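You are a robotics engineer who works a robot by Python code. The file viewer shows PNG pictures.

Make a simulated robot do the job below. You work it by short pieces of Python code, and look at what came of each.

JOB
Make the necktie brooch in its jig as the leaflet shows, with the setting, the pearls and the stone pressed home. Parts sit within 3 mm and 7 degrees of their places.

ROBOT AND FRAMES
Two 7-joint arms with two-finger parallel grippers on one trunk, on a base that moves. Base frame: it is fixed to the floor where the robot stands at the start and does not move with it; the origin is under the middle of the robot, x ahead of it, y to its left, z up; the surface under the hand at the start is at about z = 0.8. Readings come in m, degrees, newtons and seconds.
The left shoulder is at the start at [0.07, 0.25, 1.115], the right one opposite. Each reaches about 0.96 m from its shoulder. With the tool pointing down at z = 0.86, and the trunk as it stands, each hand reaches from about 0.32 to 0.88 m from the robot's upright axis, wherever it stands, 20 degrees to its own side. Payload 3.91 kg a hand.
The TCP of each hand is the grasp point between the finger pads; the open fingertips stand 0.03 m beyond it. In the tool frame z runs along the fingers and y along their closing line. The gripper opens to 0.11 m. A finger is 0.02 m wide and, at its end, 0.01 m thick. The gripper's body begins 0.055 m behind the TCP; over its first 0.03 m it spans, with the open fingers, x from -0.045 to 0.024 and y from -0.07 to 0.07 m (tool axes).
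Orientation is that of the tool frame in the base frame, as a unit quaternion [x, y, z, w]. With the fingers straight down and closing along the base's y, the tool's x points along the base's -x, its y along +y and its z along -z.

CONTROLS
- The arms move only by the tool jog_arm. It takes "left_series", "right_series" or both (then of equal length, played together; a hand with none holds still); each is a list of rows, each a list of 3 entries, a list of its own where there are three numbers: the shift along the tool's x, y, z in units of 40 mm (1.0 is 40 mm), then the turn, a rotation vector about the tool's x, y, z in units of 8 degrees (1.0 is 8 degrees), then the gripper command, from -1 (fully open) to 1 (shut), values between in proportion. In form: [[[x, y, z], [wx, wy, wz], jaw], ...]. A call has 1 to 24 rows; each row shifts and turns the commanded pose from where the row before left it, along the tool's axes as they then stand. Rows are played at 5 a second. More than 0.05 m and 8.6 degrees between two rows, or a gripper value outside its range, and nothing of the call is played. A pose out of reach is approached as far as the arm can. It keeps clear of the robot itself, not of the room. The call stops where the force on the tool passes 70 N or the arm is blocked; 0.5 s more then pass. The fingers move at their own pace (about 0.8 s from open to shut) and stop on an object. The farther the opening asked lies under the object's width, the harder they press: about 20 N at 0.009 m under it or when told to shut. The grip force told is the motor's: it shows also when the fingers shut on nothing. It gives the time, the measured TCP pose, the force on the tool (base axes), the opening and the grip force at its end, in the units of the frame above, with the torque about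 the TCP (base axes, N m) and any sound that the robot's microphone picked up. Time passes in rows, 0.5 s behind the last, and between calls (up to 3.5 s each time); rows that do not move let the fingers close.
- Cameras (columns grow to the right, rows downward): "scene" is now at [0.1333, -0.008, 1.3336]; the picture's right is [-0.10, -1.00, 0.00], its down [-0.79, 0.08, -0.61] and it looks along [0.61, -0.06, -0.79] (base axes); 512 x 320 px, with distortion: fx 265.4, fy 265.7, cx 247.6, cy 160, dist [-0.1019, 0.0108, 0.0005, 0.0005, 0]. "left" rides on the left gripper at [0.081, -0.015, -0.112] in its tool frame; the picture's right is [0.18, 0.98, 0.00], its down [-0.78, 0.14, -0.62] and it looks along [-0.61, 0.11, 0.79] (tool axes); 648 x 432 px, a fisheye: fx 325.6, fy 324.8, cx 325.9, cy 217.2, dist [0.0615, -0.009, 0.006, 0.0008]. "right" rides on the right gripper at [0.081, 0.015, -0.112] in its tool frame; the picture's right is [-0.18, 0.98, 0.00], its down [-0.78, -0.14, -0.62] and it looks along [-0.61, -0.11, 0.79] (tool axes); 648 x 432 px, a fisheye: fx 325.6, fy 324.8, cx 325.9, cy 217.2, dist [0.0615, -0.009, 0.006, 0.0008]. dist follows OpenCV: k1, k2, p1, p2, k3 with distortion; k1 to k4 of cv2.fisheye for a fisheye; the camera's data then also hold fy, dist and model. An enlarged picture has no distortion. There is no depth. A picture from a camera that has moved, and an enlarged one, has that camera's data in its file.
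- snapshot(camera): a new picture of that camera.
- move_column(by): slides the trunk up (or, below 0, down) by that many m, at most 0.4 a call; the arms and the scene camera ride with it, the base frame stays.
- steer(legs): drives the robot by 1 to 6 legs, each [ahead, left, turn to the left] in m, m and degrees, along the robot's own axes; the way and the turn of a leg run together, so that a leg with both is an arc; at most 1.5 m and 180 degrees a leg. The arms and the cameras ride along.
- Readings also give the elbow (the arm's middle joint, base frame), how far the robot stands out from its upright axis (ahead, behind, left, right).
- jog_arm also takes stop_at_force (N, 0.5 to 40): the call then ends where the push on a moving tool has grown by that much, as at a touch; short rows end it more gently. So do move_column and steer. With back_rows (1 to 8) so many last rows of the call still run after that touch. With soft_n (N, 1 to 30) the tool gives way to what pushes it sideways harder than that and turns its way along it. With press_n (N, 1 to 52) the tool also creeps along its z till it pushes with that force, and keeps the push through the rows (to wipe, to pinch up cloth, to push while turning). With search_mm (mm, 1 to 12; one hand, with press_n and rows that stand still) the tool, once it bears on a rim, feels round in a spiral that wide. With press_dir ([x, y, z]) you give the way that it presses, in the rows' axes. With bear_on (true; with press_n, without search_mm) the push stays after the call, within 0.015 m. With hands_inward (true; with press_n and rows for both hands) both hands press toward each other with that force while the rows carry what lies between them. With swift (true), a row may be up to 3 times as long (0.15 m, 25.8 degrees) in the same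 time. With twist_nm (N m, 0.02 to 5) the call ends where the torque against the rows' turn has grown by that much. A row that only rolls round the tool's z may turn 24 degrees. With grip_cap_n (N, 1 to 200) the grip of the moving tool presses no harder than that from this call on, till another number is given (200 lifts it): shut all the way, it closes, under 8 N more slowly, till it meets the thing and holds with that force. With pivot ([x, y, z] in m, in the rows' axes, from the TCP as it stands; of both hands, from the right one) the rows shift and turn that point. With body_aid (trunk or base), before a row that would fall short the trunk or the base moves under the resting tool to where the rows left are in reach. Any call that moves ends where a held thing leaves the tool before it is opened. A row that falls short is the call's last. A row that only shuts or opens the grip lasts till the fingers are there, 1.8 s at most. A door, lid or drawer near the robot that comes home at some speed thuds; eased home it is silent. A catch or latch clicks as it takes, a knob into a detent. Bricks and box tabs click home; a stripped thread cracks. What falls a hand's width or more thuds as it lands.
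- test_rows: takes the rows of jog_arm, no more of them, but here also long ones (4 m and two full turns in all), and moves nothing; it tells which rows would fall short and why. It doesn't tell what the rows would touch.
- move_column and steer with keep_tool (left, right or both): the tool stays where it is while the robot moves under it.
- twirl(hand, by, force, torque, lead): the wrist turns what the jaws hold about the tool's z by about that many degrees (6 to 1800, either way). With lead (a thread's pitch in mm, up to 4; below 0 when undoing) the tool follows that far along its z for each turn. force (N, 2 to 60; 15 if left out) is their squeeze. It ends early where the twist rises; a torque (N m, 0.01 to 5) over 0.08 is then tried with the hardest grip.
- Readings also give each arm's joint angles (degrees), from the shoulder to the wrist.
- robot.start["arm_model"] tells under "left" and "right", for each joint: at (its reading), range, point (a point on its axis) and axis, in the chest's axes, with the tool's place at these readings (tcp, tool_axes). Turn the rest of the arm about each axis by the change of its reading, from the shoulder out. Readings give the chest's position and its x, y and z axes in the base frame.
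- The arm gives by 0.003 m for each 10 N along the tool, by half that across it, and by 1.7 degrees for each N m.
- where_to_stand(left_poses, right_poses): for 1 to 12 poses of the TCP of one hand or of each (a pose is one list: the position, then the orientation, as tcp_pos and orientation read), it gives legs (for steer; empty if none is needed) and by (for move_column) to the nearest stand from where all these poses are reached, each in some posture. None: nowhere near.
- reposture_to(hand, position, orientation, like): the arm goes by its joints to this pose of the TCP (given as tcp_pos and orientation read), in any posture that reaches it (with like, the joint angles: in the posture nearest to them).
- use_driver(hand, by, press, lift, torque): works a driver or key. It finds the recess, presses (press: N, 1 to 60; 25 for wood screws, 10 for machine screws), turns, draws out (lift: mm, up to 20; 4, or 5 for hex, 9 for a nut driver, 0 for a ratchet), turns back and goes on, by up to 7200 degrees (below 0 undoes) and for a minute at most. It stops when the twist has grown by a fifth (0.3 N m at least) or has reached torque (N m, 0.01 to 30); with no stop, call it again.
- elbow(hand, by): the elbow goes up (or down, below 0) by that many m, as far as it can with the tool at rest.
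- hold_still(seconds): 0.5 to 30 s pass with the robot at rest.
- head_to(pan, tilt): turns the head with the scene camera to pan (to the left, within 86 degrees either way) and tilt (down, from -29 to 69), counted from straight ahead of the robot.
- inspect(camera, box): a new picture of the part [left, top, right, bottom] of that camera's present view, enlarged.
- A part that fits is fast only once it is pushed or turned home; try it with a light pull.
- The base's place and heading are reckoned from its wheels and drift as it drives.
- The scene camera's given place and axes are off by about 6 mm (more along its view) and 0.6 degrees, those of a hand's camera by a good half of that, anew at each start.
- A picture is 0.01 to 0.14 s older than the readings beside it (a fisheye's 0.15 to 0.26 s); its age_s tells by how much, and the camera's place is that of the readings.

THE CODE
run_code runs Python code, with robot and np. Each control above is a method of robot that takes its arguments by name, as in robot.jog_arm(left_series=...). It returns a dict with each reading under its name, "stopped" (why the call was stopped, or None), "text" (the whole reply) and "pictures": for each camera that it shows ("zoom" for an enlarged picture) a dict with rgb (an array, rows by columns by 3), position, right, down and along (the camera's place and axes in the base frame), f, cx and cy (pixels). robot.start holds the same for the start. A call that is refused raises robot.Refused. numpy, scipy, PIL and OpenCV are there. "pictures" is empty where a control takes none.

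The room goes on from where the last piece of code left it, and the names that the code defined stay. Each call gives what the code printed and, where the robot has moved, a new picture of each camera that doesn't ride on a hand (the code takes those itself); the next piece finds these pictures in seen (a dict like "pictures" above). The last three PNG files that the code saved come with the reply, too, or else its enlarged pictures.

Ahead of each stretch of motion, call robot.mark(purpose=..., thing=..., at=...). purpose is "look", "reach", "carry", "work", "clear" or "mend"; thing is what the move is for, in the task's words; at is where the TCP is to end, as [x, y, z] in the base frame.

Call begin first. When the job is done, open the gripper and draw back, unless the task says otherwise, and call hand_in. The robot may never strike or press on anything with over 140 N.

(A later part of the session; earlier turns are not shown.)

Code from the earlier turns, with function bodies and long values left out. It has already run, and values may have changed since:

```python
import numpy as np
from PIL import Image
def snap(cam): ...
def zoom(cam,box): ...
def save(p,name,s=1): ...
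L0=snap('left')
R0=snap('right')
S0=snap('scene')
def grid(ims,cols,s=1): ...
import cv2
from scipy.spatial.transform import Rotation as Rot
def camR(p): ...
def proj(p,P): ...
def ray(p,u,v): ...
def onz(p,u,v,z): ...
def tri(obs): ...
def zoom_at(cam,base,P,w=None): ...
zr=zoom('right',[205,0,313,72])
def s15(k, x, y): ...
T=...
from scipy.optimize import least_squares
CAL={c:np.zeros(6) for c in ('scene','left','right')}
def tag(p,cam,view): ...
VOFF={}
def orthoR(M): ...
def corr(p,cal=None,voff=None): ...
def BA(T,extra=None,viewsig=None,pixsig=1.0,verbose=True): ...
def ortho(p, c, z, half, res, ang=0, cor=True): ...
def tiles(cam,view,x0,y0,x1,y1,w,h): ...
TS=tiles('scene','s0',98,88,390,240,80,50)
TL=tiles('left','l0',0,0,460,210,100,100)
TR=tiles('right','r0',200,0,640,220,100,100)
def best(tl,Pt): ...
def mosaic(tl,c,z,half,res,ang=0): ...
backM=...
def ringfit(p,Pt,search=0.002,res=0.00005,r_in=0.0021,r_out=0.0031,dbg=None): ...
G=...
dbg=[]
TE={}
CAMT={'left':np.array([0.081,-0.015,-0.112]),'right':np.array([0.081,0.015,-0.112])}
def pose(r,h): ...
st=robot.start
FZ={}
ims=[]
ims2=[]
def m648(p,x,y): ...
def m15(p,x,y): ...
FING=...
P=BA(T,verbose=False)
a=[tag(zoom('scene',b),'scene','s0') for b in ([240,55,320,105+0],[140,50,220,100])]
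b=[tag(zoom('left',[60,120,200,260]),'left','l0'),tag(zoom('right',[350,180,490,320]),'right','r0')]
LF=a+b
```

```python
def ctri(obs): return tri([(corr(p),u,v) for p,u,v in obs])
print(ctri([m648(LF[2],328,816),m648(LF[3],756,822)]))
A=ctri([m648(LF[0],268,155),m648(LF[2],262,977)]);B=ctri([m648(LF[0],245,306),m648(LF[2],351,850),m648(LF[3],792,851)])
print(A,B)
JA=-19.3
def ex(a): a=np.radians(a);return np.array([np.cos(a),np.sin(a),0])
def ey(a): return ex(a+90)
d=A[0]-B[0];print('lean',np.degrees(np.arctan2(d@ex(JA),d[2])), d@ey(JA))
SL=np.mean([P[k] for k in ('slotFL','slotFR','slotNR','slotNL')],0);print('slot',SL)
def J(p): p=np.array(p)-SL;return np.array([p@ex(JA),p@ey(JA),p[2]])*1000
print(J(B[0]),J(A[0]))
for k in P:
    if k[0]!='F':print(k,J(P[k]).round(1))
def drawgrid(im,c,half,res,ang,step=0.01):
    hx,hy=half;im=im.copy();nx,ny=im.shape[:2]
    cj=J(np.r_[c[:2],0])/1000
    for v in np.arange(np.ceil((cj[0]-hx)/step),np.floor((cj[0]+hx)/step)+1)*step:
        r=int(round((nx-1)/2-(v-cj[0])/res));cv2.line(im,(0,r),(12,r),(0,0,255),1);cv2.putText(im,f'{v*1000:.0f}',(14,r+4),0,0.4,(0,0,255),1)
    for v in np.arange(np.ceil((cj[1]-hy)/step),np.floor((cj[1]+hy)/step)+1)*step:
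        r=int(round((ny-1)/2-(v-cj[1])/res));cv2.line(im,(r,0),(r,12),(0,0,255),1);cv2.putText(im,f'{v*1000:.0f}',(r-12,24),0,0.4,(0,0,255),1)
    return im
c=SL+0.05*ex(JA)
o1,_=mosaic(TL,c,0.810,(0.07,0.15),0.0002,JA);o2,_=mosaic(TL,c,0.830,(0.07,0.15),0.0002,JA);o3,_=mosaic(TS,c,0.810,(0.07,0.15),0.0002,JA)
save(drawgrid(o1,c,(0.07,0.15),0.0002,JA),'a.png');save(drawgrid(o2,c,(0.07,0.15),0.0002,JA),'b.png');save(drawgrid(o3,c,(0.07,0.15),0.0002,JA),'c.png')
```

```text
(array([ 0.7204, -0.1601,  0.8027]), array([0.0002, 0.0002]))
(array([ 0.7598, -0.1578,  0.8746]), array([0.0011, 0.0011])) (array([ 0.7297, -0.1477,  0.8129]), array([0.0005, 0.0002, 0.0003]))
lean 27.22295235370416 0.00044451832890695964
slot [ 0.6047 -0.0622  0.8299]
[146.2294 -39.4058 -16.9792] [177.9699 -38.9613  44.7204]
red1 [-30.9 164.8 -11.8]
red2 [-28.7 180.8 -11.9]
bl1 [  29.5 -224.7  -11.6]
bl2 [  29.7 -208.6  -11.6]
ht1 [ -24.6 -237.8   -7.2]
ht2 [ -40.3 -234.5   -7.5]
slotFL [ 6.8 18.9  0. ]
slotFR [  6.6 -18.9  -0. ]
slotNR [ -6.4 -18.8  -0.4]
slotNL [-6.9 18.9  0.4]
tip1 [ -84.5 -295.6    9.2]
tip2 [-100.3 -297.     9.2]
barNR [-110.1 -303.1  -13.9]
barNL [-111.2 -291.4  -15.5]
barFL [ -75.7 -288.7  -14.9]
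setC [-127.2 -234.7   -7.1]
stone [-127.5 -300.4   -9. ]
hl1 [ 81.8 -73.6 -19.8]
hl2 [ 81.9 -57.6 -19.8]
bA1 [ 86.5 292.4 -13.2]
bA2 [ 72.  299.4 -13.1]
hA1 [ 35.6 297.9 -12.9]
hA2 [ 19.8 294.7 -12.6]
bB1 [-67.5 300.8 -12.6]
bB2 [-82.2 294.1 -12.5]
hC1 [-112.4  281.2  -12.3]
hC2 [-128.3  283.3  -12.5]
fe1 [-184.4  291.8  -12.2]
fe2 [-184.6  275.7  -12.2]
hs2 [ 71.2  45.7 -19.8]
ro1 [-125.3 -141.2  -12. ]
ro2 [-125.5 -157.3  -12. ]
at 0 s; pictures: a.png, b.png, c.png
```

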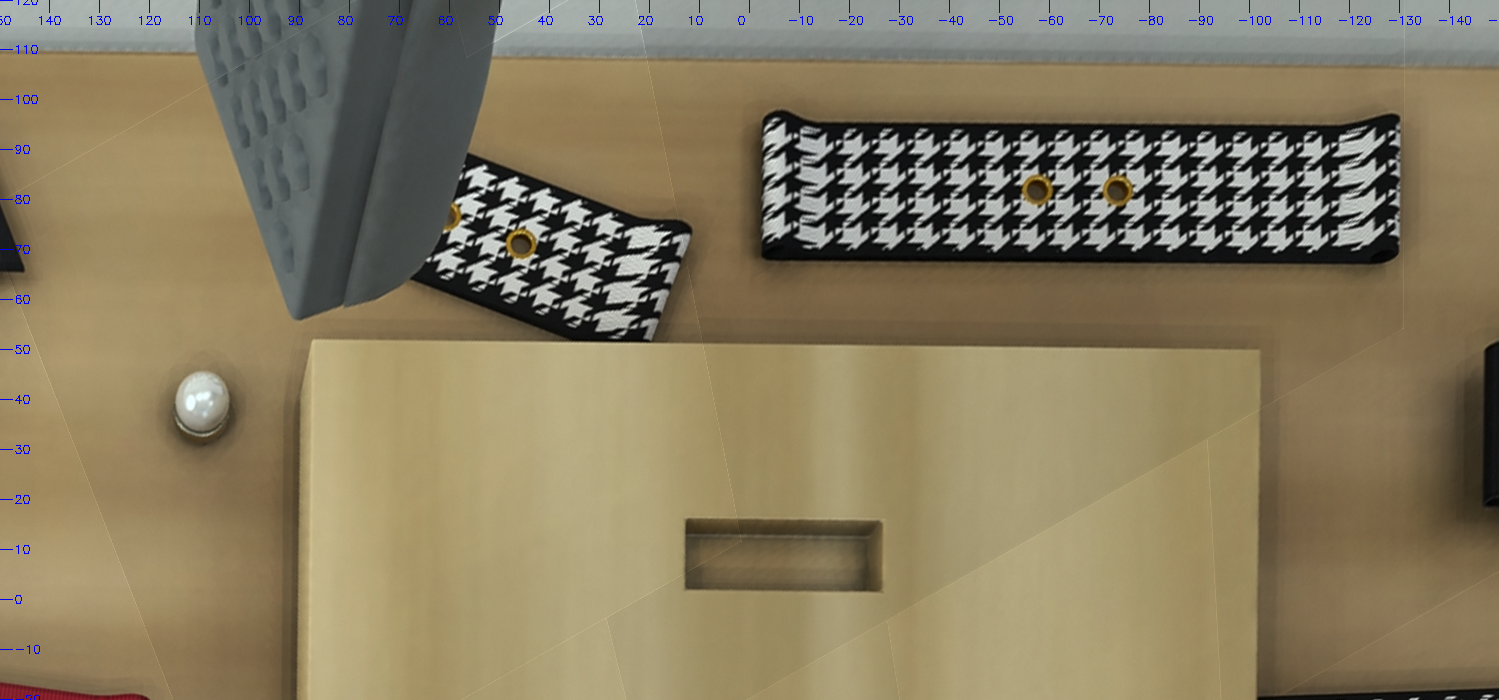

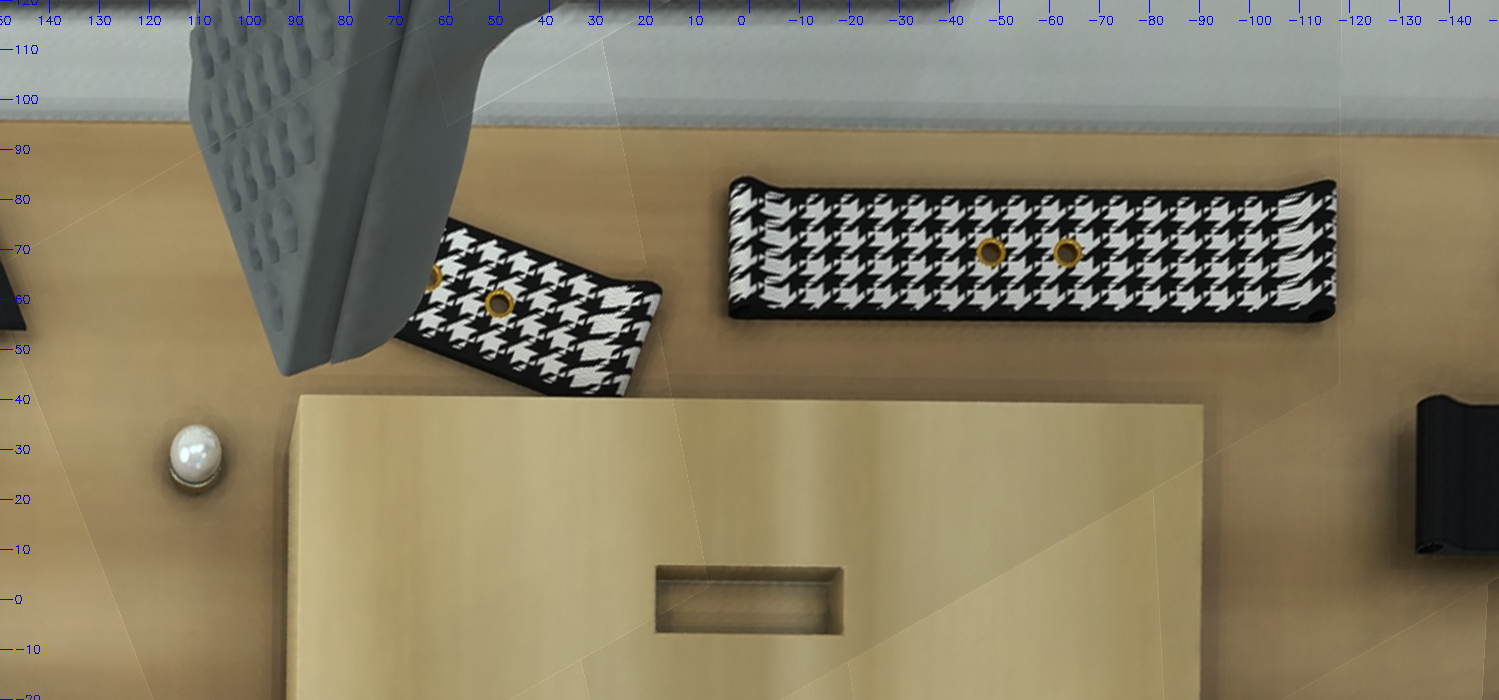

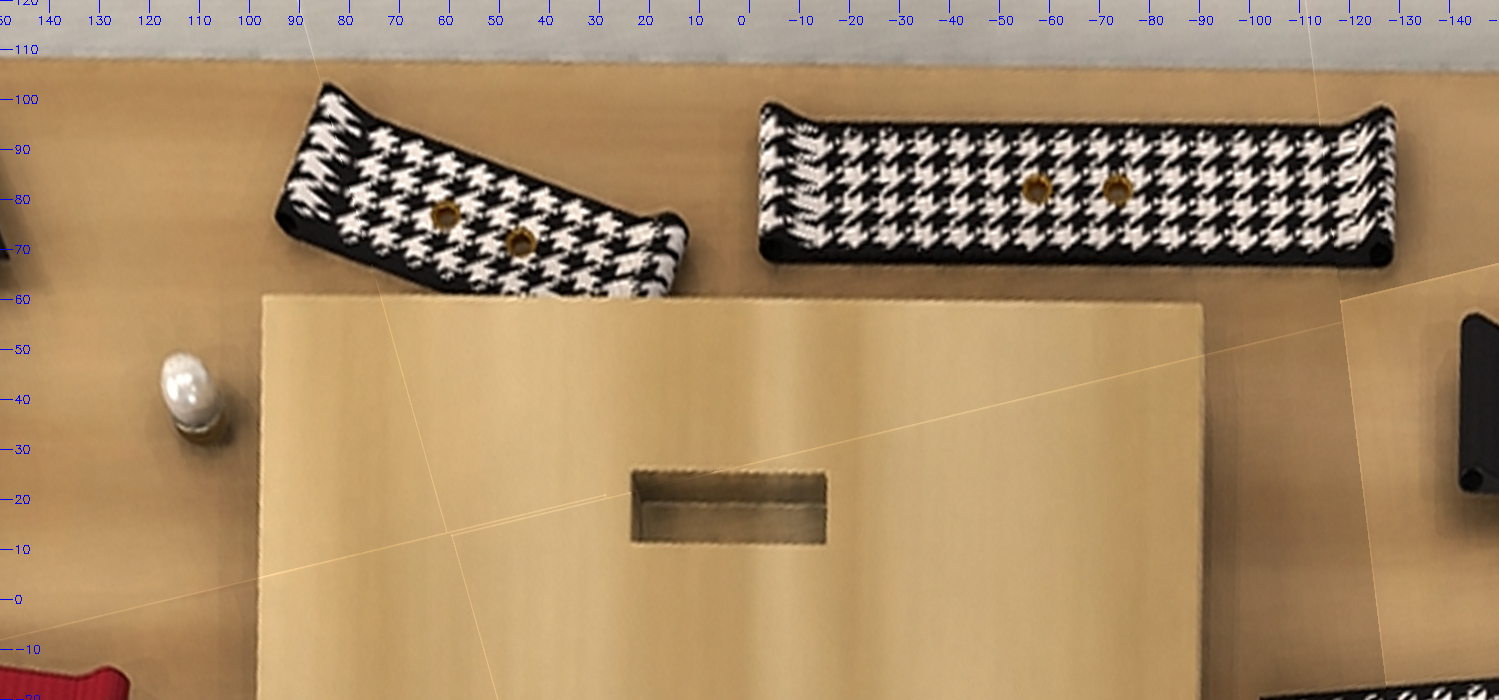

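```python
JA=-19.95
D0=np.diag([-1.,1,-1])
def RY(yaw): return Rot.from_euler('z',yaw,degrees=True).as_matrix()@D0
def yawof(R): return np.degrees(np.arctan2(-R[1,0],-R[0,0]))
def jaw(w): return float(np.clip(1-2*w/0.11,-1,1))
LAST=robot.start
WID={'left':0.11,'right':0.11}
LOG=[]
def fillet(pts,rad):
    pts=[np.array(p,float) for p in pts];out=[pts[0]]
    for i in range(1,len(pts)-1):
        a,b,c=pts[i-1:i+2];la,lc=np.linalg.norm(b-a),np.linalg.norm(c-b)
        if la<1e-6 or lc<1e-6: continue
        ra=min(rad,la*(0.7 if i==1 else 0.5));rc=min(rad,lc*(0.7 if i==len(pts)-2 else 0.5))
        p0=b+(a-b)/la*ra;p2=b+(c-b)/lc*rc
        for t in np.linspace(0,1,12): out.append((1-t)**2*p0+2*t*(1-t)*b+t*t*p2)
    out.append(pts[-1]);return np.array(out)
def ease(t,a=0.25):
    t=np.clip(t,0,1);v=1/(1-a)
    return np.where(t<a,v*t*t/(2*a),np.where(t>1-a,1-v*(1-t)**2/(2*a),v*(t-a/2)))
def plan(h,pts,R1=None,w=None,rw=(0,1),gw=(0,1),vmax=0.04,rad=0.04,n=None,dyaw=None,start=None,a=0.25,w0=None):
    p0,R0_=start if start else pose(LAST,h)
    if R1 is None:R1=R0_
    if np.isscalar(R1):R1=RY(R1)
    w0=WID[h] if w0 is None else w0
    w=w0 if w is None else w
    C=fillet([p0]+list(pts),rad);s=np.r_[0,np.cumsum(np.linalg.norm(np.diff(C,axis=0),axis=1))]
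    if dyaw is None: dyaw=(yawof(R1)-yawof(R0_)+180)%360-180
    Rz=lambda a_:Rot.from_euler('z',a_,degrees=True).as_matrix()
    resid=Rot.from_matrix((Rz(dyaw)@R0_).T@R1).as_rotvec()
    for N in ([n] if n else range(1,80)):
        t=np.arange(N+1)/N;e=ease(t,a)*s[-1]
        Ps=np.stack([np.interp(e,s,C[:,k]) for k in range(3)],1)
        er=ease((t-rw[0])/(rw[1]-rw[0]),0.12);eg=np.clip((t-gw[0])/(gw[1]-gw[0]),0,1)
        Rs=[Rz(dyaw*k)@R0_@Rot.from_rotvec(resid*k).as_matrix() for k in er]
        rows=[];ok=True
        for i in range(N):
            d=Rs[i].T@(Ps[i+1]-Ps[i]);rv=np.degrees(Rot.from_matrix(Rs[i].T@Rs[i+1]).as_rotvec())
            if np.linalg.norm(d)>vmax or np.linalg.norm(rv)>8.4: ok=False
            rows.append([(d/0.04).tolist(),(rv/8).tolist(),jaw(w0+(w-w0)*eg[i+1])])
        if ok or n:break
    return rows
def show(r,h):
    p,R=pose(r,h)
    print(h,'t',r['time'],'pos',p,'yaw %.2f'%yawof(R),'tilt',np.degrees(R[:2,2]).round(2),'F',r[h+'_ft_force'],'w',r[h+'_gripper_width'],'g',r[h+'_grasp_force'],'stop',r['stopped'],'q',r[h+'_joint angles'])
    for l in r['text'].split('\n'):
        if not any(l.startswith(k) for k in ('time','left_','right_','trunk','robot x','stands','chest','head')) and l.strip(): print('   >',l)
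def run(left=None,right=None,**kw):
    global LAST
    n=max(len(x) for x in (left,right) if x)
    for i in range(0,n,24):
        a={}
        if left:a['left_series']=left[i:i+24]
        if right:a['right_series']=right[i:i+24]
        r=robot.jog_arm(**a,**kw);LAST=r;LOG.append(r)
        for h,x in (('left',left),('right',right)):
            if x: WID[h]=(1-x[min(i+23,n-1)][2])*0.055;show(r,h)
        if r['stopped']:break
    return r
def test(h,seq):
    p,R=pose(LAST,h);rows=[]
    for q,y in seq:
        R1=RY(y);d=R.T@(np.array(q)-p);rv=np.degrees(Rot.from_matrix(R.T@R1).as_rotvec())
        rows.append([(d/0.04).tolist(),(rv/8).tolist(),0]);p,R=np.array(q),R1
    print(h,robot.test_rows(**{h+'_series':rows})['text'])
def W(jx,jy,z): return np.r_[(SL+jx/1000*ex(JA)+jy/1000*ey(JA))[:2],z]
test('right',[((0.42,-0.311,0.89),-14.7),((0.42,-0.311,0.85),-14.7),((0.6047,-0.0622,0.9),70),((0.6047,-0.0622,0.865),70)])
test('right',[((0.42,-0.311,0.89),-14.7),((0.6047,-0.0622,0.9),-110)])
test('right',[((0.5,-0.23,0.89),-14.7),((0.51,-0.23,0.845),-108),((0.57,-0.06,0.87),-7)])
test('left',[((0.524,0.267,0.89),-20),((0.524,0.267,0.845),-20),((0.6047,-0.0622,0.87),-20),((0.62,0.21,0.845),70),((0.57,-0.04,0.87),-45),((0.765,0.155,0.845),70),((0.57,-0.06,0.87),5)])
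test('left',[((0.69,-0.035,0.84),50),((0.6047,-0.0622,0.87),70)])
```

```text
right right hand would fall short: row 3, 4 (row 3: joint 7 at its end (1 is at the shoulder); short by 0.032 m and 9.0 degrees; another posture of the arm reaches the last pose; with body_aid the robot looks for a place from which the rows are in reach)
right every row is in reach
right every row is in reach
left every row is in reach
left every row is in reach
at 0 s; pictures: scene
```

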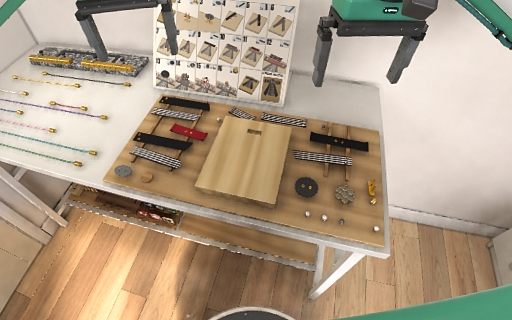

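```python
bar=(P['tip1']+P['tip2'])/2;d=P['tip1']-P['tip2'];ybar=np.degrees(np.arctan2(d[1],d[0]));print(bar,ybar)
tgt=np.array([bar[0]+0.001,bar[1]-0.001,0.889])
robot.mark(purpose='reach',thing='pin bar',at=[float(tgt[0]),float(tgt[1]),0.850])
r=run(right=plan('right',[tgt+[0,0,0.06],tgt],ybar,w=0.018,rw=(0,0.85),gw=(0.1,0.85),vmax=0.035,rad=0.08))
print(r['text'])
R1=tag(snap('right'),'right','r1')
p,R=pose(r,'right');print(tgt,R.T@(R1['position']-p),(R.T@camR(R1)).T)
L1=snap('left');p,R=pose(r,'left');print(R.T@(L1['position']-p),(R.T@camR(L1)).T,L1['position'])
print(seen['scene']['position'],snap('scene')['position'])
save(R1,'a.png',1.5)
z=tag(zoom_at('right',corr(R1),bar-[0,0,0.005],130),'right','r1');save(z,'b.png',1.5)
```

```text
[ 0.4196 -0.3113  0.8391] -14.38729547075987
right t 3.1 pos [ 0.4212 -0.3127  0.8891] yaw -14.48 tilt [0.01 0.11] F [-0.5, 0.3, 0.4] w 0.0182 g 0.1 stop None q [82.9, 71.5, -87.7, 131.5, -94.7, 87.9, -105.5]
   > right joints allow a turn about the tool's z of: [270.0, -60.0]
time: 3.1
left_tcp_pos: [0.5622, 0.1384, 1.1205]
left_orientation: [-0.002, 1.0, 0.001, -0.001]
left_ft_force: [0.1, -0.9, -0.1]
left_ft_torque: [0.01, -0.02, -0.01]
left_gripper_width: 0.1099
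left_grasp_force: 0.0
left_joint angles: [95.1, 31.4, -66.2, 97.5, 98.4, -115.5, 69.0]
left_elbow: [0.4161, 0.4411, 1.1497]
right_tcp_pos: [0.4212, -0.3127, 0.8891]
right_orientation: [0.126, 0.992, 0.001, 0.0]
right_ft_force: [-0.5, 0.3, 0.4]
right_ft_torque: [-0.02, 0.01, -0.01]
right_gripper_width: 0.0182
right_grasp_force: 0.1
right_joint angles: [82.9, 71.5, -87.7, 131.5, -94.7, 87.9, -105.5]
right_elbow: [0.215, -0.6231, 1.0944]
right joints allow a turn about the tool's z of: [270.0, -60.0]
trunk travel left (down, up): [-0.55, 0.39]
robot x, y, heading: [-0.0037, -0.0013, 0.0]
stands out: [0.613, 0.29, 0.524, 0.695]
chest position: [0.0031, -0.0006, 1.1123]
chest axes: [[1.0, 0.0, -0.0036], [0.0, 1.0, 0.0006], [0.0036, -0.0006, 1.0]]
head pan, tilt: [-5.6, 52.3]
[ 0.4206 -0.3123  0.889 ] [ 0.0811  0.0149 -0.1118] [[-0.1754  0.9845 -0.0018]
 [-0.7753 -0.1393 -0.6161]
 [-0.6068 -0.1066  0.7876]]
[ 0.0835 -0.0126 -0.1135] [[ 0.1755  0.9845 -0.0007]
 [-0.7766  0.138  -0.6147]
 [-0.605   0.1084  0.7888]] [0.479  0.1252 1.2341]
[ 0.1333 -0.008   1.3336] [ 0.1327 -0.0084  1.3305]
at 3 s; pictures: scene, a.png, b.png
```

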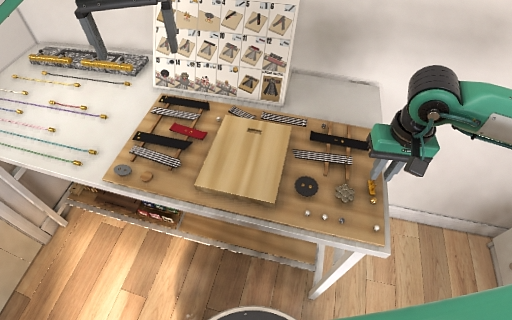

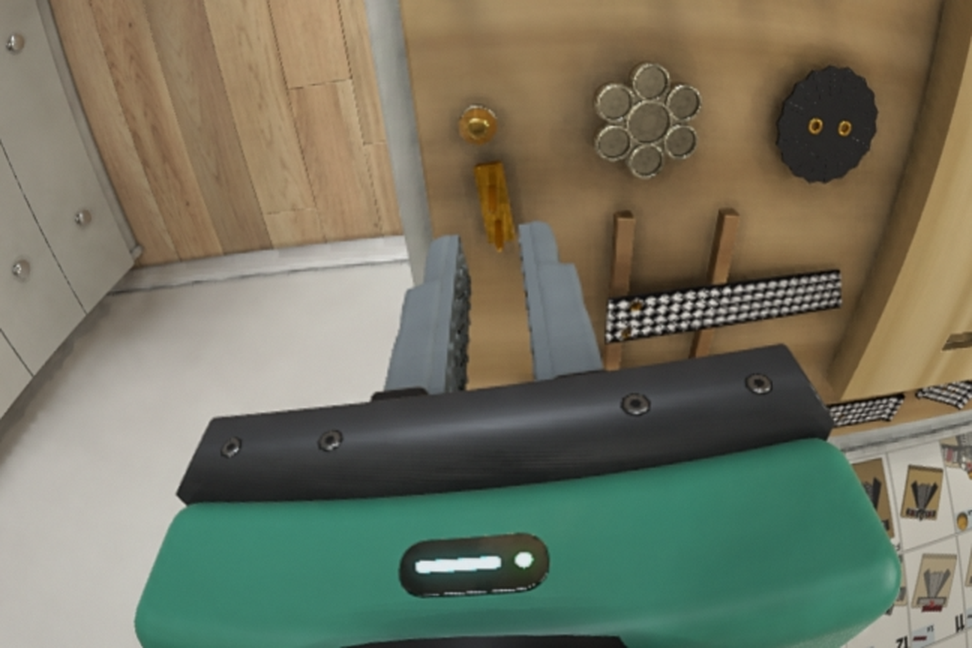

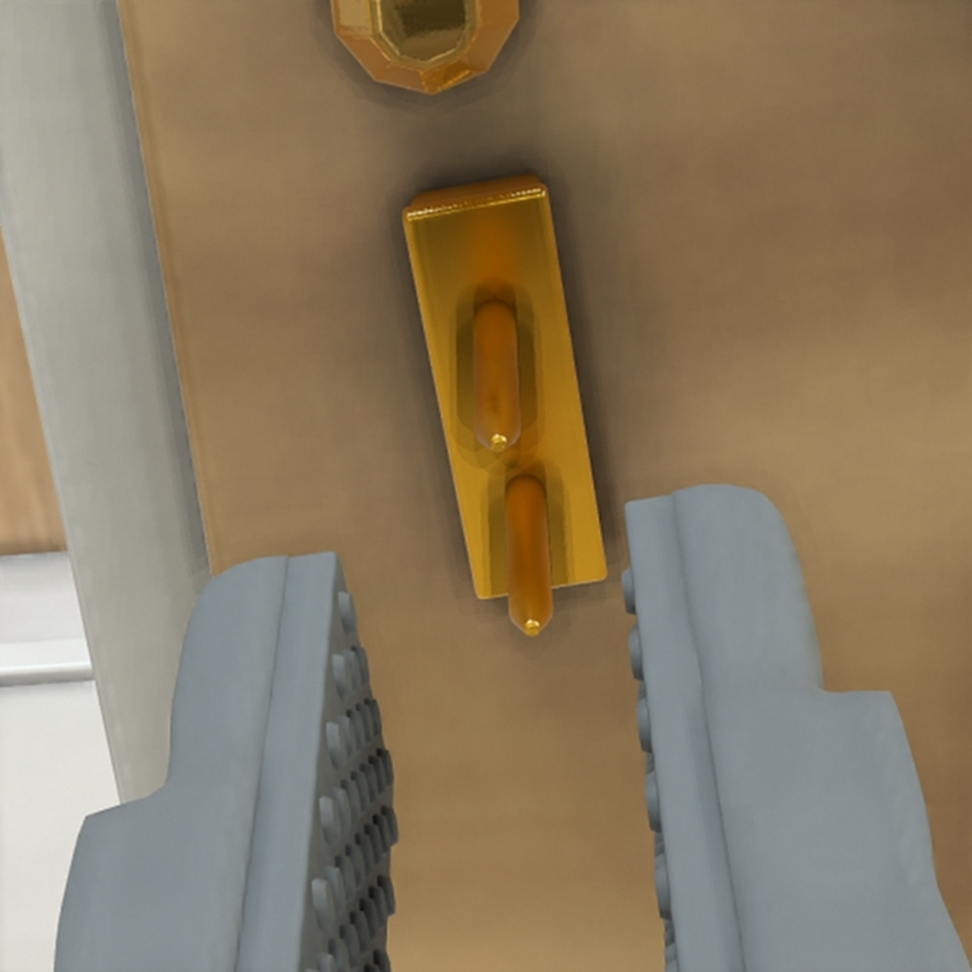

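```python
def nomR(h):
    s=1 if h=='left' else -1
    return orthoR(np.array([[s*0.1765,0.9843,-0.001],[-0.7753,s*0.139,-0.616],[-0.6065,s*0.1088,0.7876]]).T)
NR={h:nomR(h) for h in ('left','right')}
VIEWS={};MOUNTLOG=[]
def newview(name,cam,pic=None,r=None):
    pic=snap(cam) if pic is None else pic;r=LAST if r is None else r
    Rc=orthoR(camR(pic));pc=np.array(pic['position'])
    v=dict(cam=cam)
    if cam!='scene':
        p,R=pose(r,cam);MOUNTLOG.append((cam,R.T@(pc-p),Rot.from_matrix((R@NR[cam]).T@Rc).as_rotvec()))
        R2=Rc@NR[cam].T
        Rm=R@Rot.from_rotvec(0.5*Rot.from_matrix(R.T@R2).as_rotvec()).as_matrix()
        pm=(p+pc-Rm@CAMT[cam])/2
        Rc=Rm@NR[cam];pc=pm+Rm@CAMT[cam];v['w']=r[cam+'_gripper_width']
    v['pos']=pc;v['R']=Rc;VIEWS[name]=v;tag(pic,cam,name);v['pic']=pic
    return pic
def vpose(name,cal=None,voff=None):
    v=VIEWS[name];d=(CAL if cal is None else cal)[v['cam']];o=(VOFF if voff is None else voff).get(name,np.zeros(6))
    R=Rot.from_rotvec(o[3:]).as_matrix()@v['R']
    return v['pos']+o[:3]+R@d[:3],R@Rot.from_rotvec(d[3:]).as_matrix()
def corr(p,cal=None,voff=None):
    q=dict(p);q['position'],R=vpose(p['view'],cal,voff);q['right'],q['down'],q['along']=R.T;return q
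def mount(h,cal=None):
    d=(CAL if cal is None else cal)[h];return CAMT[h]+NR[h]@d[:3],NR[h]@Rot.from_rotvec(d[3:]).as_matrix()
def toolpose(name):
    h=VIEWS[name]['cam'];pc,Rc=vpose(name);t,Rm=mount(h);R=Rc@Rm.T;return pc-R@t,R
def cray(o):
    p,u,v=o;q=dict(p);q['right'],q['down'],q['along']=np.eye(3);d=ray(q,u,v);return d,p['f']/d[2]
VOFF.clear()
newview('s0','scene',S0,st);newview('l0','left',L0,st);newview('r0','right',R0,st);newview('r1','right',R1,LAST)
FG=np.array([0.0012,0.0098])
for k in [k for k in T if k.startswith('F')]: del T[k]
FOB=[(h,h[0]+'0',s,xs,o) for h,s,xs,o in FING] # hand, hand's view, side, xsign, obs
PAIRS=[('bA1','bA2'),('hA1','hA2'),('bB1','bB2'),('hC1','hC2'),('fe1','fe2'),('red1','red2'),('bl1','bl2'),('hl1','hl2'),('ro1','ro2'),('ht1','ht2')]
def BA(verbose=False,sp=0.0007,sr=0.0014):
    global P,FG
    names=[k for k in T if len({o[0]['view'] for o in T[k]})>1];cams=list(CAL)
    views=sorted({o[0]['view'] for k in names for o in T[k]}|{f[1] for f in FOB});vi={v:i for i,v in enumerate(views)}
    X0=np.array([P[k] if k in P else ctri(T[k])[0] for k in names])
    oi=np.array([i for i,k in enumerate(names) for o in T[k]]);ov=np.array([vi[o[0]['view']] for k in names for o in T[k]])
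    cr=[cray(o) for k in names for o in T[k]];od=np.array([c[0] for c in cr]);ow=np.minimum(np.array([c[1] for c in cr]),2000)
    ow=ow*np.array([1.5 if k[:2] in('bA','hA','bB','hC','fe','re','bl','hl','ro','ht','hs') else 0.8 for k in names for o in T[k]])
    fd=np.array([cray(f[4])[0] for f in FOB]);fv=np.array([vi[f[4][0]['view']] for f in FOB]);fh=np.array([vi[f[1]] for f in FOB])
    fs=np.array([f[2] for f in FOB]);fx=np.array([f[3] for f in FOB]);fw=np.array([VIEWS[f[1]]['w'] for f in FOB])
    vc=np.array([cams.index(VIEWS[v]['cam']) for v in views]);vp=np.array([VIEWS[v]['pos'] for v in views]);vR=np.array([VIEWS[v]['R'] for v in views])
    vN=np.array([NR.get(VIEWS[v]['cam'],np.eye(3)) for v in views]);vT=np.array([CAMT.get(VIEWS[v]['cam'],np.zeros(3)) for v in views])
    pr=np.array([(names.index(a),names.index(b)) for a,b in PAIRS if a in names and b in names])
    nv=len(views);sig=np.array([[.004,.004,.007,.007,.007,.007]]+[[.0025,.0025,.004,.004,.004,.004]]*2)
    vs=np.array([[sp]*3+[sr]*3]*nv)*np.where(vc==0,1.4,1)[:,None]
    x0=np.r_[np.concatenate([CAL[c] for c in cams]),FG,np.concatenate([VOFF.get(v,np.zeros(6)) for v in views]),X0.ravel()]
    def f(x):
        cal=x[:18].reshape(3,6);fg=x[18:20];vo=x[20:20+6*nv].reshape(nv,6);X=x[20+6*nv:].reshape(-1,3)
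        Rn=Rot.from_rotvec(vo[:,3:]).as_matrix()@vR;pn=vp+vo[:,:3]
        pc=pn+np.einsum('nij,nj->ni',Rn,cal[vc,:3]);Rc=Rn@Rot.from_rotvec(cal[vc,3:]).as_matrix()
        q=np.einsum('nji,nj->ni',Rc[ov],X[oi]-pc[ov]);q/=np.linalg.norm(q,axis=1)[:,None]
        Rt=Rn@vN.transpose(0,2,1);pt=pn-np.einsum('nij,nj->ni',Rt,vT)
        Ft=np.stack([fx*fg[1],fs*(fw/2+fg[0]),0.029+0*fs],1);Fw=pt[fh]+np.einsum('nij,nj->ni',Rt[fh],Ft)
        g=np.einsum('nji,nj->ni',Rc[fv],Fw-pc[fv]);g/=np.linalg.norm(g,axis=1)[:,None]
        dz=X[pr[:-1,0],2]-X[pr[:-1,1],2]
        return np.r_[((q-od)*ow[:,None]).ravel(),((g-fd)*1000).ravel(),(cal/sig).ravel(),(vo/vs).ravel(),(np.linalg.norm(X[pr[:,0]]-X[pr[:,1]],axis=1)-0.016)/0.00015,dz/0.0002]
    s=least_squares(f,x0,x_scale=1e-3,loss='soft_l1',f_scale=2)
    x=s.x
    for i,c in enumerate(cams):CAL[c]=x[6*i:6*i+6].copy()
    FG=x[18:20].copy()
    for i,v in enumerate(views):VOFF[v]=x[20+6*i:26+6*i].copy()
    P.update(dict(zip(names,x[20+6*nv:].reshape(-1,3))))
    sd=np.sqrt(np.diag(np.linalg.pinv(s.jac.T@s.jac)))
    for i,c in enumerate(cams):print(c,(CAL[c][:3]*1000).round(2),np.degrees(CAL[c][3:]).round(2),'sd',(sd[6*i:6*i+3]*1000).round(2),np.degrees(sd[6*i+3:6*i+6]).round(2))
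    e=np.linalg.norm(s.fun[:3*len(oi)].reshape(-1,3),axis=1);ef=np.linalg.norm(s.fun[3*len(oi):3*len(oi)+3*len(fd)].reshape(-1,3),axis=1)
    print('FG',FG*1000,'rms',np.sqrt((e**2).mean()).round(2),'worst',[(names[oi[i]],views[ov[i]],round(e[i],1)) for i in np.argsort(-e)[:4]],'fing',ef.round(1))
    if verbose:
        for v in views:print(v,(VOFF[v][:3]*1000).round(2),np.degrees(VOFF[v][3:]).round(2))
def zat(view,Pt,w=None,half=None):
    v=VIEWS[view];cam=v['cam'];b=corr(v['pic']);u,vv=proj(b,Pt)[0]
    Wd,H=(512,320) if cam=='scene' else (648,432)
    if w is None:w=80 if cam=='scene' else 100
    h=w*0.625 if cam=='scene' else w
    if not(3<u<Wd-3 and 3<vv<H-3):return None
    x0=min(max(u-w/2,0),Wd-w);y0=min(max(vv-h/2,0),H-h)
    return tag(zoom(cam,[x0,y0,x0+w,y0+h]),cam,view)
def addrings(view,names,search=0.004,fn='dbg.png',store=True,minsc=0.08):
    dbg=[];out={}
    for k in names:
        z=zat(view,P[k])
        if z is None: print(k,'not in view');continue
        ob,sc,Q=ringfit(z,P[k],search=search,dbg=dbg)
        print(k,'sc %.2f'%sc,((Q-P[k])[:2]*1000).round(2),end='; ')
        if sc>minsc:
            out[k]=ob
            if store:T.setdefault(k,[]);T[k]=[o for o in T[k] if o[0]['view']!=view]+[ob]
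    print()
    if dbg and fn:save(grid(dbg,8),fn)
    return out
def sc(p,x,y,s): return (p,(x+.5)/s-.5,(y+.5)/s-.5)
BA()
T['tip1'].append(sc(z,531,628,1.5));T['tip2'].append(sc(z,499,442,1.5))
T['barNR']=[T['barNR'][1],sc(z,403,213,1.5)];T['barNL']=[T['barNL'][1],sc(z,548,189,1.5)];T['barFL']=[T['barFL'][1],T['barFL'][0],sc(z,607,580,1.5)]
T['barFR']=[(zr,185,540),sc(z,477,600,1.5)]
FOB+=[('right','r1',-1,1,sc(z,335,551,1.5)),('right','r1',1,1,sc(z,625,503,1.5))]
addrings('r1',['ro1','ro2','ht1','ht2'])
BA(True)
for k in ('tip1','tip2','barNR','barNL','barFL','barFR','ro1','slotFL','slotNR'):print(k,P[k])
p,R=toolpose('r1');print(p,yawof(R),[R.T@(P[k]-p)*1000 for k in ('tip1','tip2')])
```

```text
scene [-3.56 -2.35  8.76] [-0.2  -0.32  0.18] sd [1.43 1.55 1.61] [0.18 0.16 0.13]
left [-1.57  0.38  4.7 ] [-0.04 -0.37  0.13] sd [0.45 0.44 0.62] [0.15 0.14 0.07]
right [-2.59  2.05 -3.14] [0.02 0.08 0.04] sd [0.42 0.47 0.66] [0.16 0.13 0.07]
FG [0.9973 9.8606] rms 0.33 worst [('barNL', 's0', np.float64(1.3)), ('barNR', 's0', np.float64(0.9)), ('barNL', 'r0', np.float64(0.7)), ('red1', 's0', np.float64(0.7))] fing [0.3 1.2 0.2 1.  0.5 0.5 0.6 0.6 1.1 1.5 0.3 0.6 0.3 0.6]
ro1 sc 0.31 [2.25 0.65]; ro2 sc 0.31 [2.2 0.6]; ht1 sc 0.33 [2.3 0.3]; ht2 sc 0.34 [2.2 0.3]; 
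scene [-3.22 -2.15  9.65] [-0.1  -0.36  0.15] sd [1.38 1.48 1.32] [0.17 0.15 0.13]
left [-1.61  0.09  4.83] [-0.14 -0.35  0.11] sd [0.42 0.4  0.38] [0.14 0.13 0.07]
right [-2.67  1.73 -3.  ] [-0.07  0.11  0.04] sd [0.34 0.43 0.41] [0.14 0.11 0.07]
FG [0.9375 9.8494] rms 0.34 worst [('barFL', 'r0', np.float64(1.1)), ('barFL', 'r1', np.float64(0.8)), ('tip2', 'r0', np.float64(0.7)), ('red1', 's0', np.float64(0.7))] fing [0.3 1.3 0.2 1.1 0.5 0.5 0.9 0.5 1.  1.6 0.2 0.5 0.3 0.6 0.3 0.1]
l0 [ 0.32 -0.2   0.46] [-0.06 -0.04  0.02]
r0 [ 0.25  0.09 -0.27] [ 0.01 -0.01  0.04]
r1 [-0.75  0.02 -0.15] [-0.    0.02 -0.01]
s0 [ 0.21  0.16 -0.05] [0.03 0.   0.01]
tip1 [ 0.4297 -0.314   0.8402]
tip2 [ 0.4143 -0.3099  0.84  ]
barNR [ 0.4034 -0.3133  0.8145]
barNL [ 0.4061 -0.3015  0.816 ]
barFL [ 0.4404 -0.3107  0.8164]
barFR [ 0.4378 -0.3224  0.8158]
ro1 [ 0.4424 -0.1557  0.8191]
slotFL [ 0.6193 -0.0489  0.8309]
slotNR [ 0.5944 -0.08    0.8305]
[ 0.4204 -0.3127  0.8888] -14.457482517386255 [array([-9.3485,  0.8783, 48.5506]), array([ 6.5957,  1.0044, 48.7587])]
at 3 s; pictures: dbg.png
```

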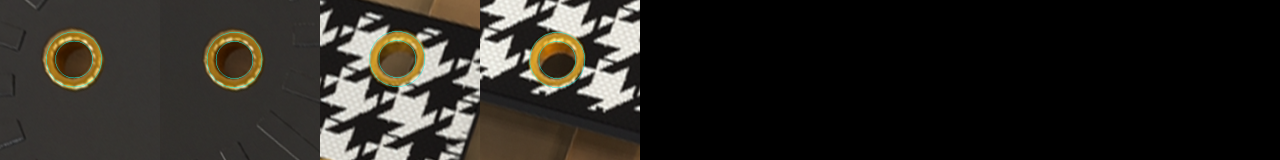

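```python
ZSET1=zat('r1',P['setC'],110);ZST1=zat('r1',P['stone'],80);ZRO1=zat('r1',(P['ro1']+P['ro2'])/2,120)
def tmove(h,d,n=None,w=None,rz=0,vmax=0.02,a=0.3):
    # straight move by d (tool axes, m), small roll rz (deg about tool z)
    d=np.array(d,float);L=np.linalg.norm(d);w0=WID[h];w=w0 if w is None else w
    if n is None:n=max(1,int(np.ceil(L/vmax/(1-a))))
    e=np.diff(ease(np.arange(n+1)/n,a));rows=[];ang=0
    for i,k in enumerate(e):
        rows.append([(Rot.from_euler('z',-ang,degrees=True).apply(d*k)/0.04).tolist(),[0,0,float(rz*k/8)],jaw(w0+(w-w0)*(i+1)/n)]);ang+=rz*k
    return rows
def still(w,n=1): return [[[0,0,0],[0,0,0],jaw(w)]]*n
rows=tmove('right',[-0.0014,0.00095,0.010],n=2,w=0.014)
WID['right']=0.014
rows+=tmove('right',[0,0,0.0255],n=3)+still(0,1)
r=run(right=rows,grip_cap_n=15)
R2=newview('r2','right')
z=zat('r2',(P['tip1']+P['tip2'])/2-[0,0,0.018],130)
S2=newview('s2','scene');zs=zat('s2',(P['tip1']+P['tip2'])/2-[0,0,0.018])
save(grid([z['rgb'],zs['rgb'],ZSET1['rgb'],ZST1['rgb']],2),'a.png')
```

```text
right t 5.3 pos [ 0.4212 -0.3119  0.8542] yaw -14.36 tilt [-0.01 -0.11] F [-0.7, -0.2, 0.2] w 0.0028 g 20.3 stop None q [78.8, 70.7, -89.6, 130.6, -99.7, 84.7, -105.3]
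   > right joints allow a turn about the tool's z of: [280.0, -60.0]
at 5 s; pictures: scene, a.png
```

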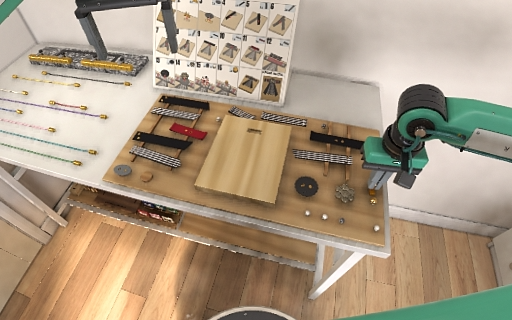

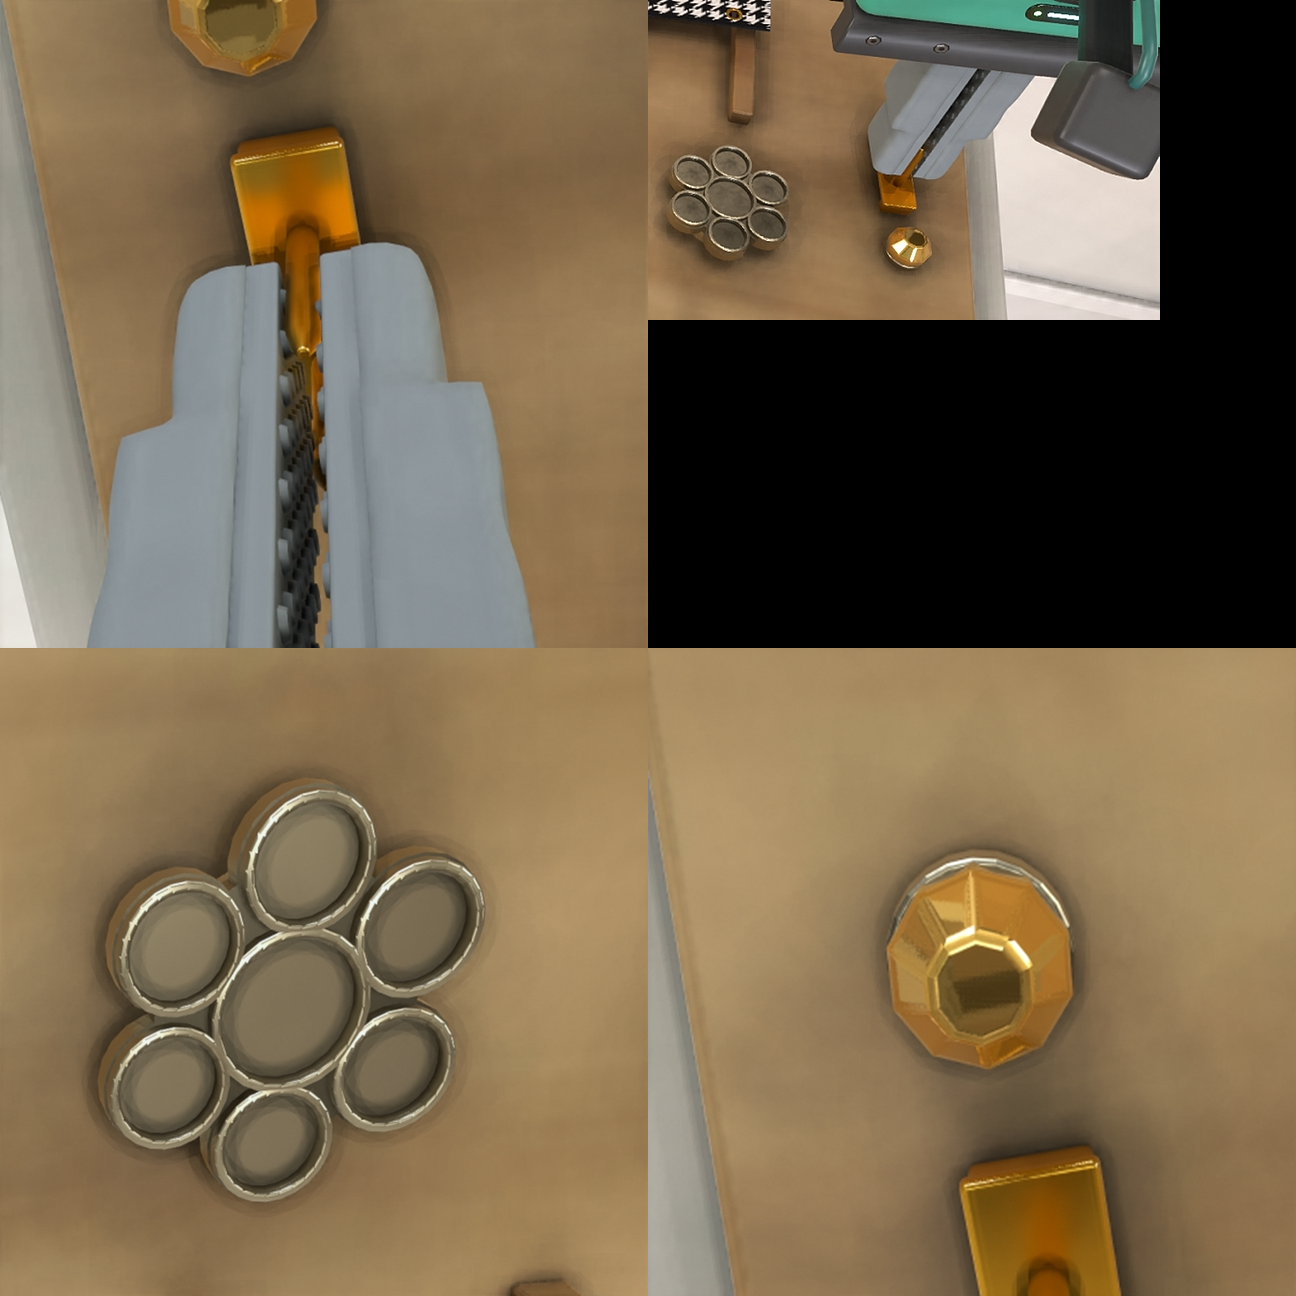

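```python
FOB+=[('right','r2',-1,1,(z,277,262)),('right','r2',1,1,(z,320,254))]
addrings('r2',['ro1','ro2','ht1','ht2'],fn=None)
addrings('s2',['ro1','ro2','ht1','ht2','red1','red2','bB1','bA1','fe1','hl1'],fn=None)
ZSET2=zat('r2',P['setC'],130);ZST2=zat('r2',P['stone'],90)
BA()
p,R=toolpose('r2');print(p,yawof(R))
def intool(view,o,zt):
    h=VIEWS[view]['cam'];t,Rm=mount(h);d=Rm@cray(o)[0];return t+d*(zt-t[2])/d[2]
zt=(R.T@(P['tip2']-p))[2];zb=(R.T@(P['barNL']-p))[2];print(zt,zb)
print('tip2',intool('r2',(z,304,352),zt)*1000,'corners',intool('r2',(z,231,160),zb)*1000,intool('r2',(z,345,143),zb)*1000)
SL=np.mean([P[k] for k in ('slotFL','slotFR','slotNR','slotNL')],0);print(SL)
```

```text
ro1 sc 0.31 [-0.6 -1.2]; ro2 sc 0.33 [-0.45 -1.1 ]; ht1 sc 0.00 [ 4.5  -3.25]; ht2 sc 0.31 [-0.8  -0.85]; 
ro1 sc 0.23 [-0.1  -0.45]; ro2 sc 0.22 [-0.15 -0.35]; ht1 sc 0.18 [-0.05 -0.55]; ht2 sc 0.19 [-0.25 -0.6 ]; red1 sc 0.22 [-0.1  -0.45]; red2 sc 0.21 [-0.2  -0.35]; bB1 sc 0.17 [-0.3 -0.5]; bA1 sc 0.13 [ 0.05 -0.7 ]; fe1 sc 0.13 [-0.05 -0.35]; hl1 sc 0.11 [-0.15 -0.45]; 
scene [-3.04 -2.09  9.75] [-0.11 -0.38  0.15] sd [1.24 1.32 1.06] [0.14 0.12 0.1 ]
left [-1.58  0.08  4.92] [-0.14 -0.36  0.11] sd [0.41 0.38 0.33] [0.13 0.13 0.07]
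right [-2.65  1.74 -2.92] [-0.07  0.1   0.04] sd [0.31 0.4  0.34] [0.13 0.1  0.07]
FG [0.902  9.8498] rms 0.34 worst [('barFL', 'r0', np.float64(1.1)), ('barFL', 'r1', np.float64(0.8)), ('tip2', 'r0', np.float64(0.7)), ('red1', 's0', np.float64(0.7))] fing [0.3 1.3 0.2 1.1 0.6 0.4 0.8 0.5 0.8 1.6 0.3 0.6 0.3 0.7 0.4 0.4 0.3 0.6]
[ 0.4214 -0.3117  0.8537] -14.424497620392138
0.013973813936651449 0.038073962256673234
tip2 [ 7.5649  0.0793 13.9738] corners [17.6638 -5.7375 38.074 ] [17.394   6.2536 38.074 ]
[ 0.6068 -0.0646  0.8305]
at 5 s; pictures: 136_zoom.png, 137_zoom.png, 138_zoom.png
```

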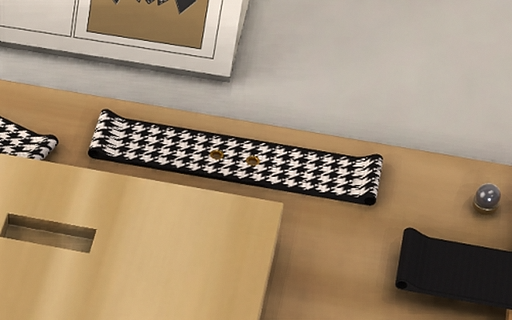

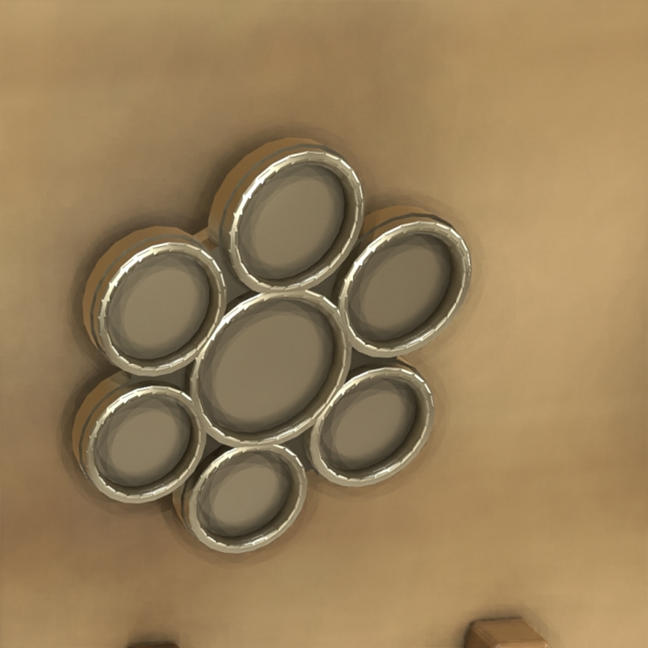

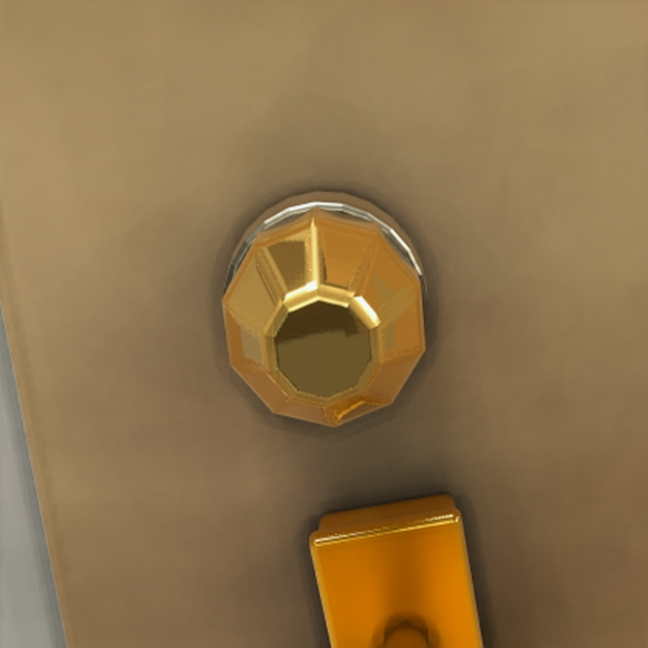

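```python
def nopic(): Image.new('RGB',(8,8)).save('x.png')
def vstart(view): return toolpose(view)
yaw=JA-90;Rt=RY(yaw)
tgt=SL-Rt@np.array([-0.00045,0.0001,0.045])+[0,0,0.005]
robot.mark(purpose='carry',thing='pin bar',at=(tgt-[0,0,0.012]).tolist())
s=vstart('r2')
r=run(right=plan('right',[s[0]+[0,0,0.06],np.r_[tgt[:2],0.914],tgt],yaw,rw=(0.12,0.88),start=s,vmax=0.035,rad=0.05))
newview('r3','right');newview('s3','scene');newview('l3','left')
print(tgt)
z=zat('r3',SL,130);zs=zat('s3',SL);zl3=zat('l3',SL,80)
save(grid([z['rgb'],VIEWS['r3']['pic']['rgb'],zs['rgb'],zl3['rgb']],2),'a.png')
```

```text
right t 9.8 pos [ 0.6087 -0.0659  0.8811] yaw -109.63 tilt [ 0.23 -0.12] F [0.2, -0.4, -0.4] w 0.0028 g 20.1 stop None q [81.7, 24.5, -85.0, 91.7, -98.0, 91.6, -3.5]
   > right joints allow a turn about the tool's z of: [180.0, -160.0]
[ 0.6069 -0.0641  0.8805]
at 10 s; pictures: scene, a.png
```

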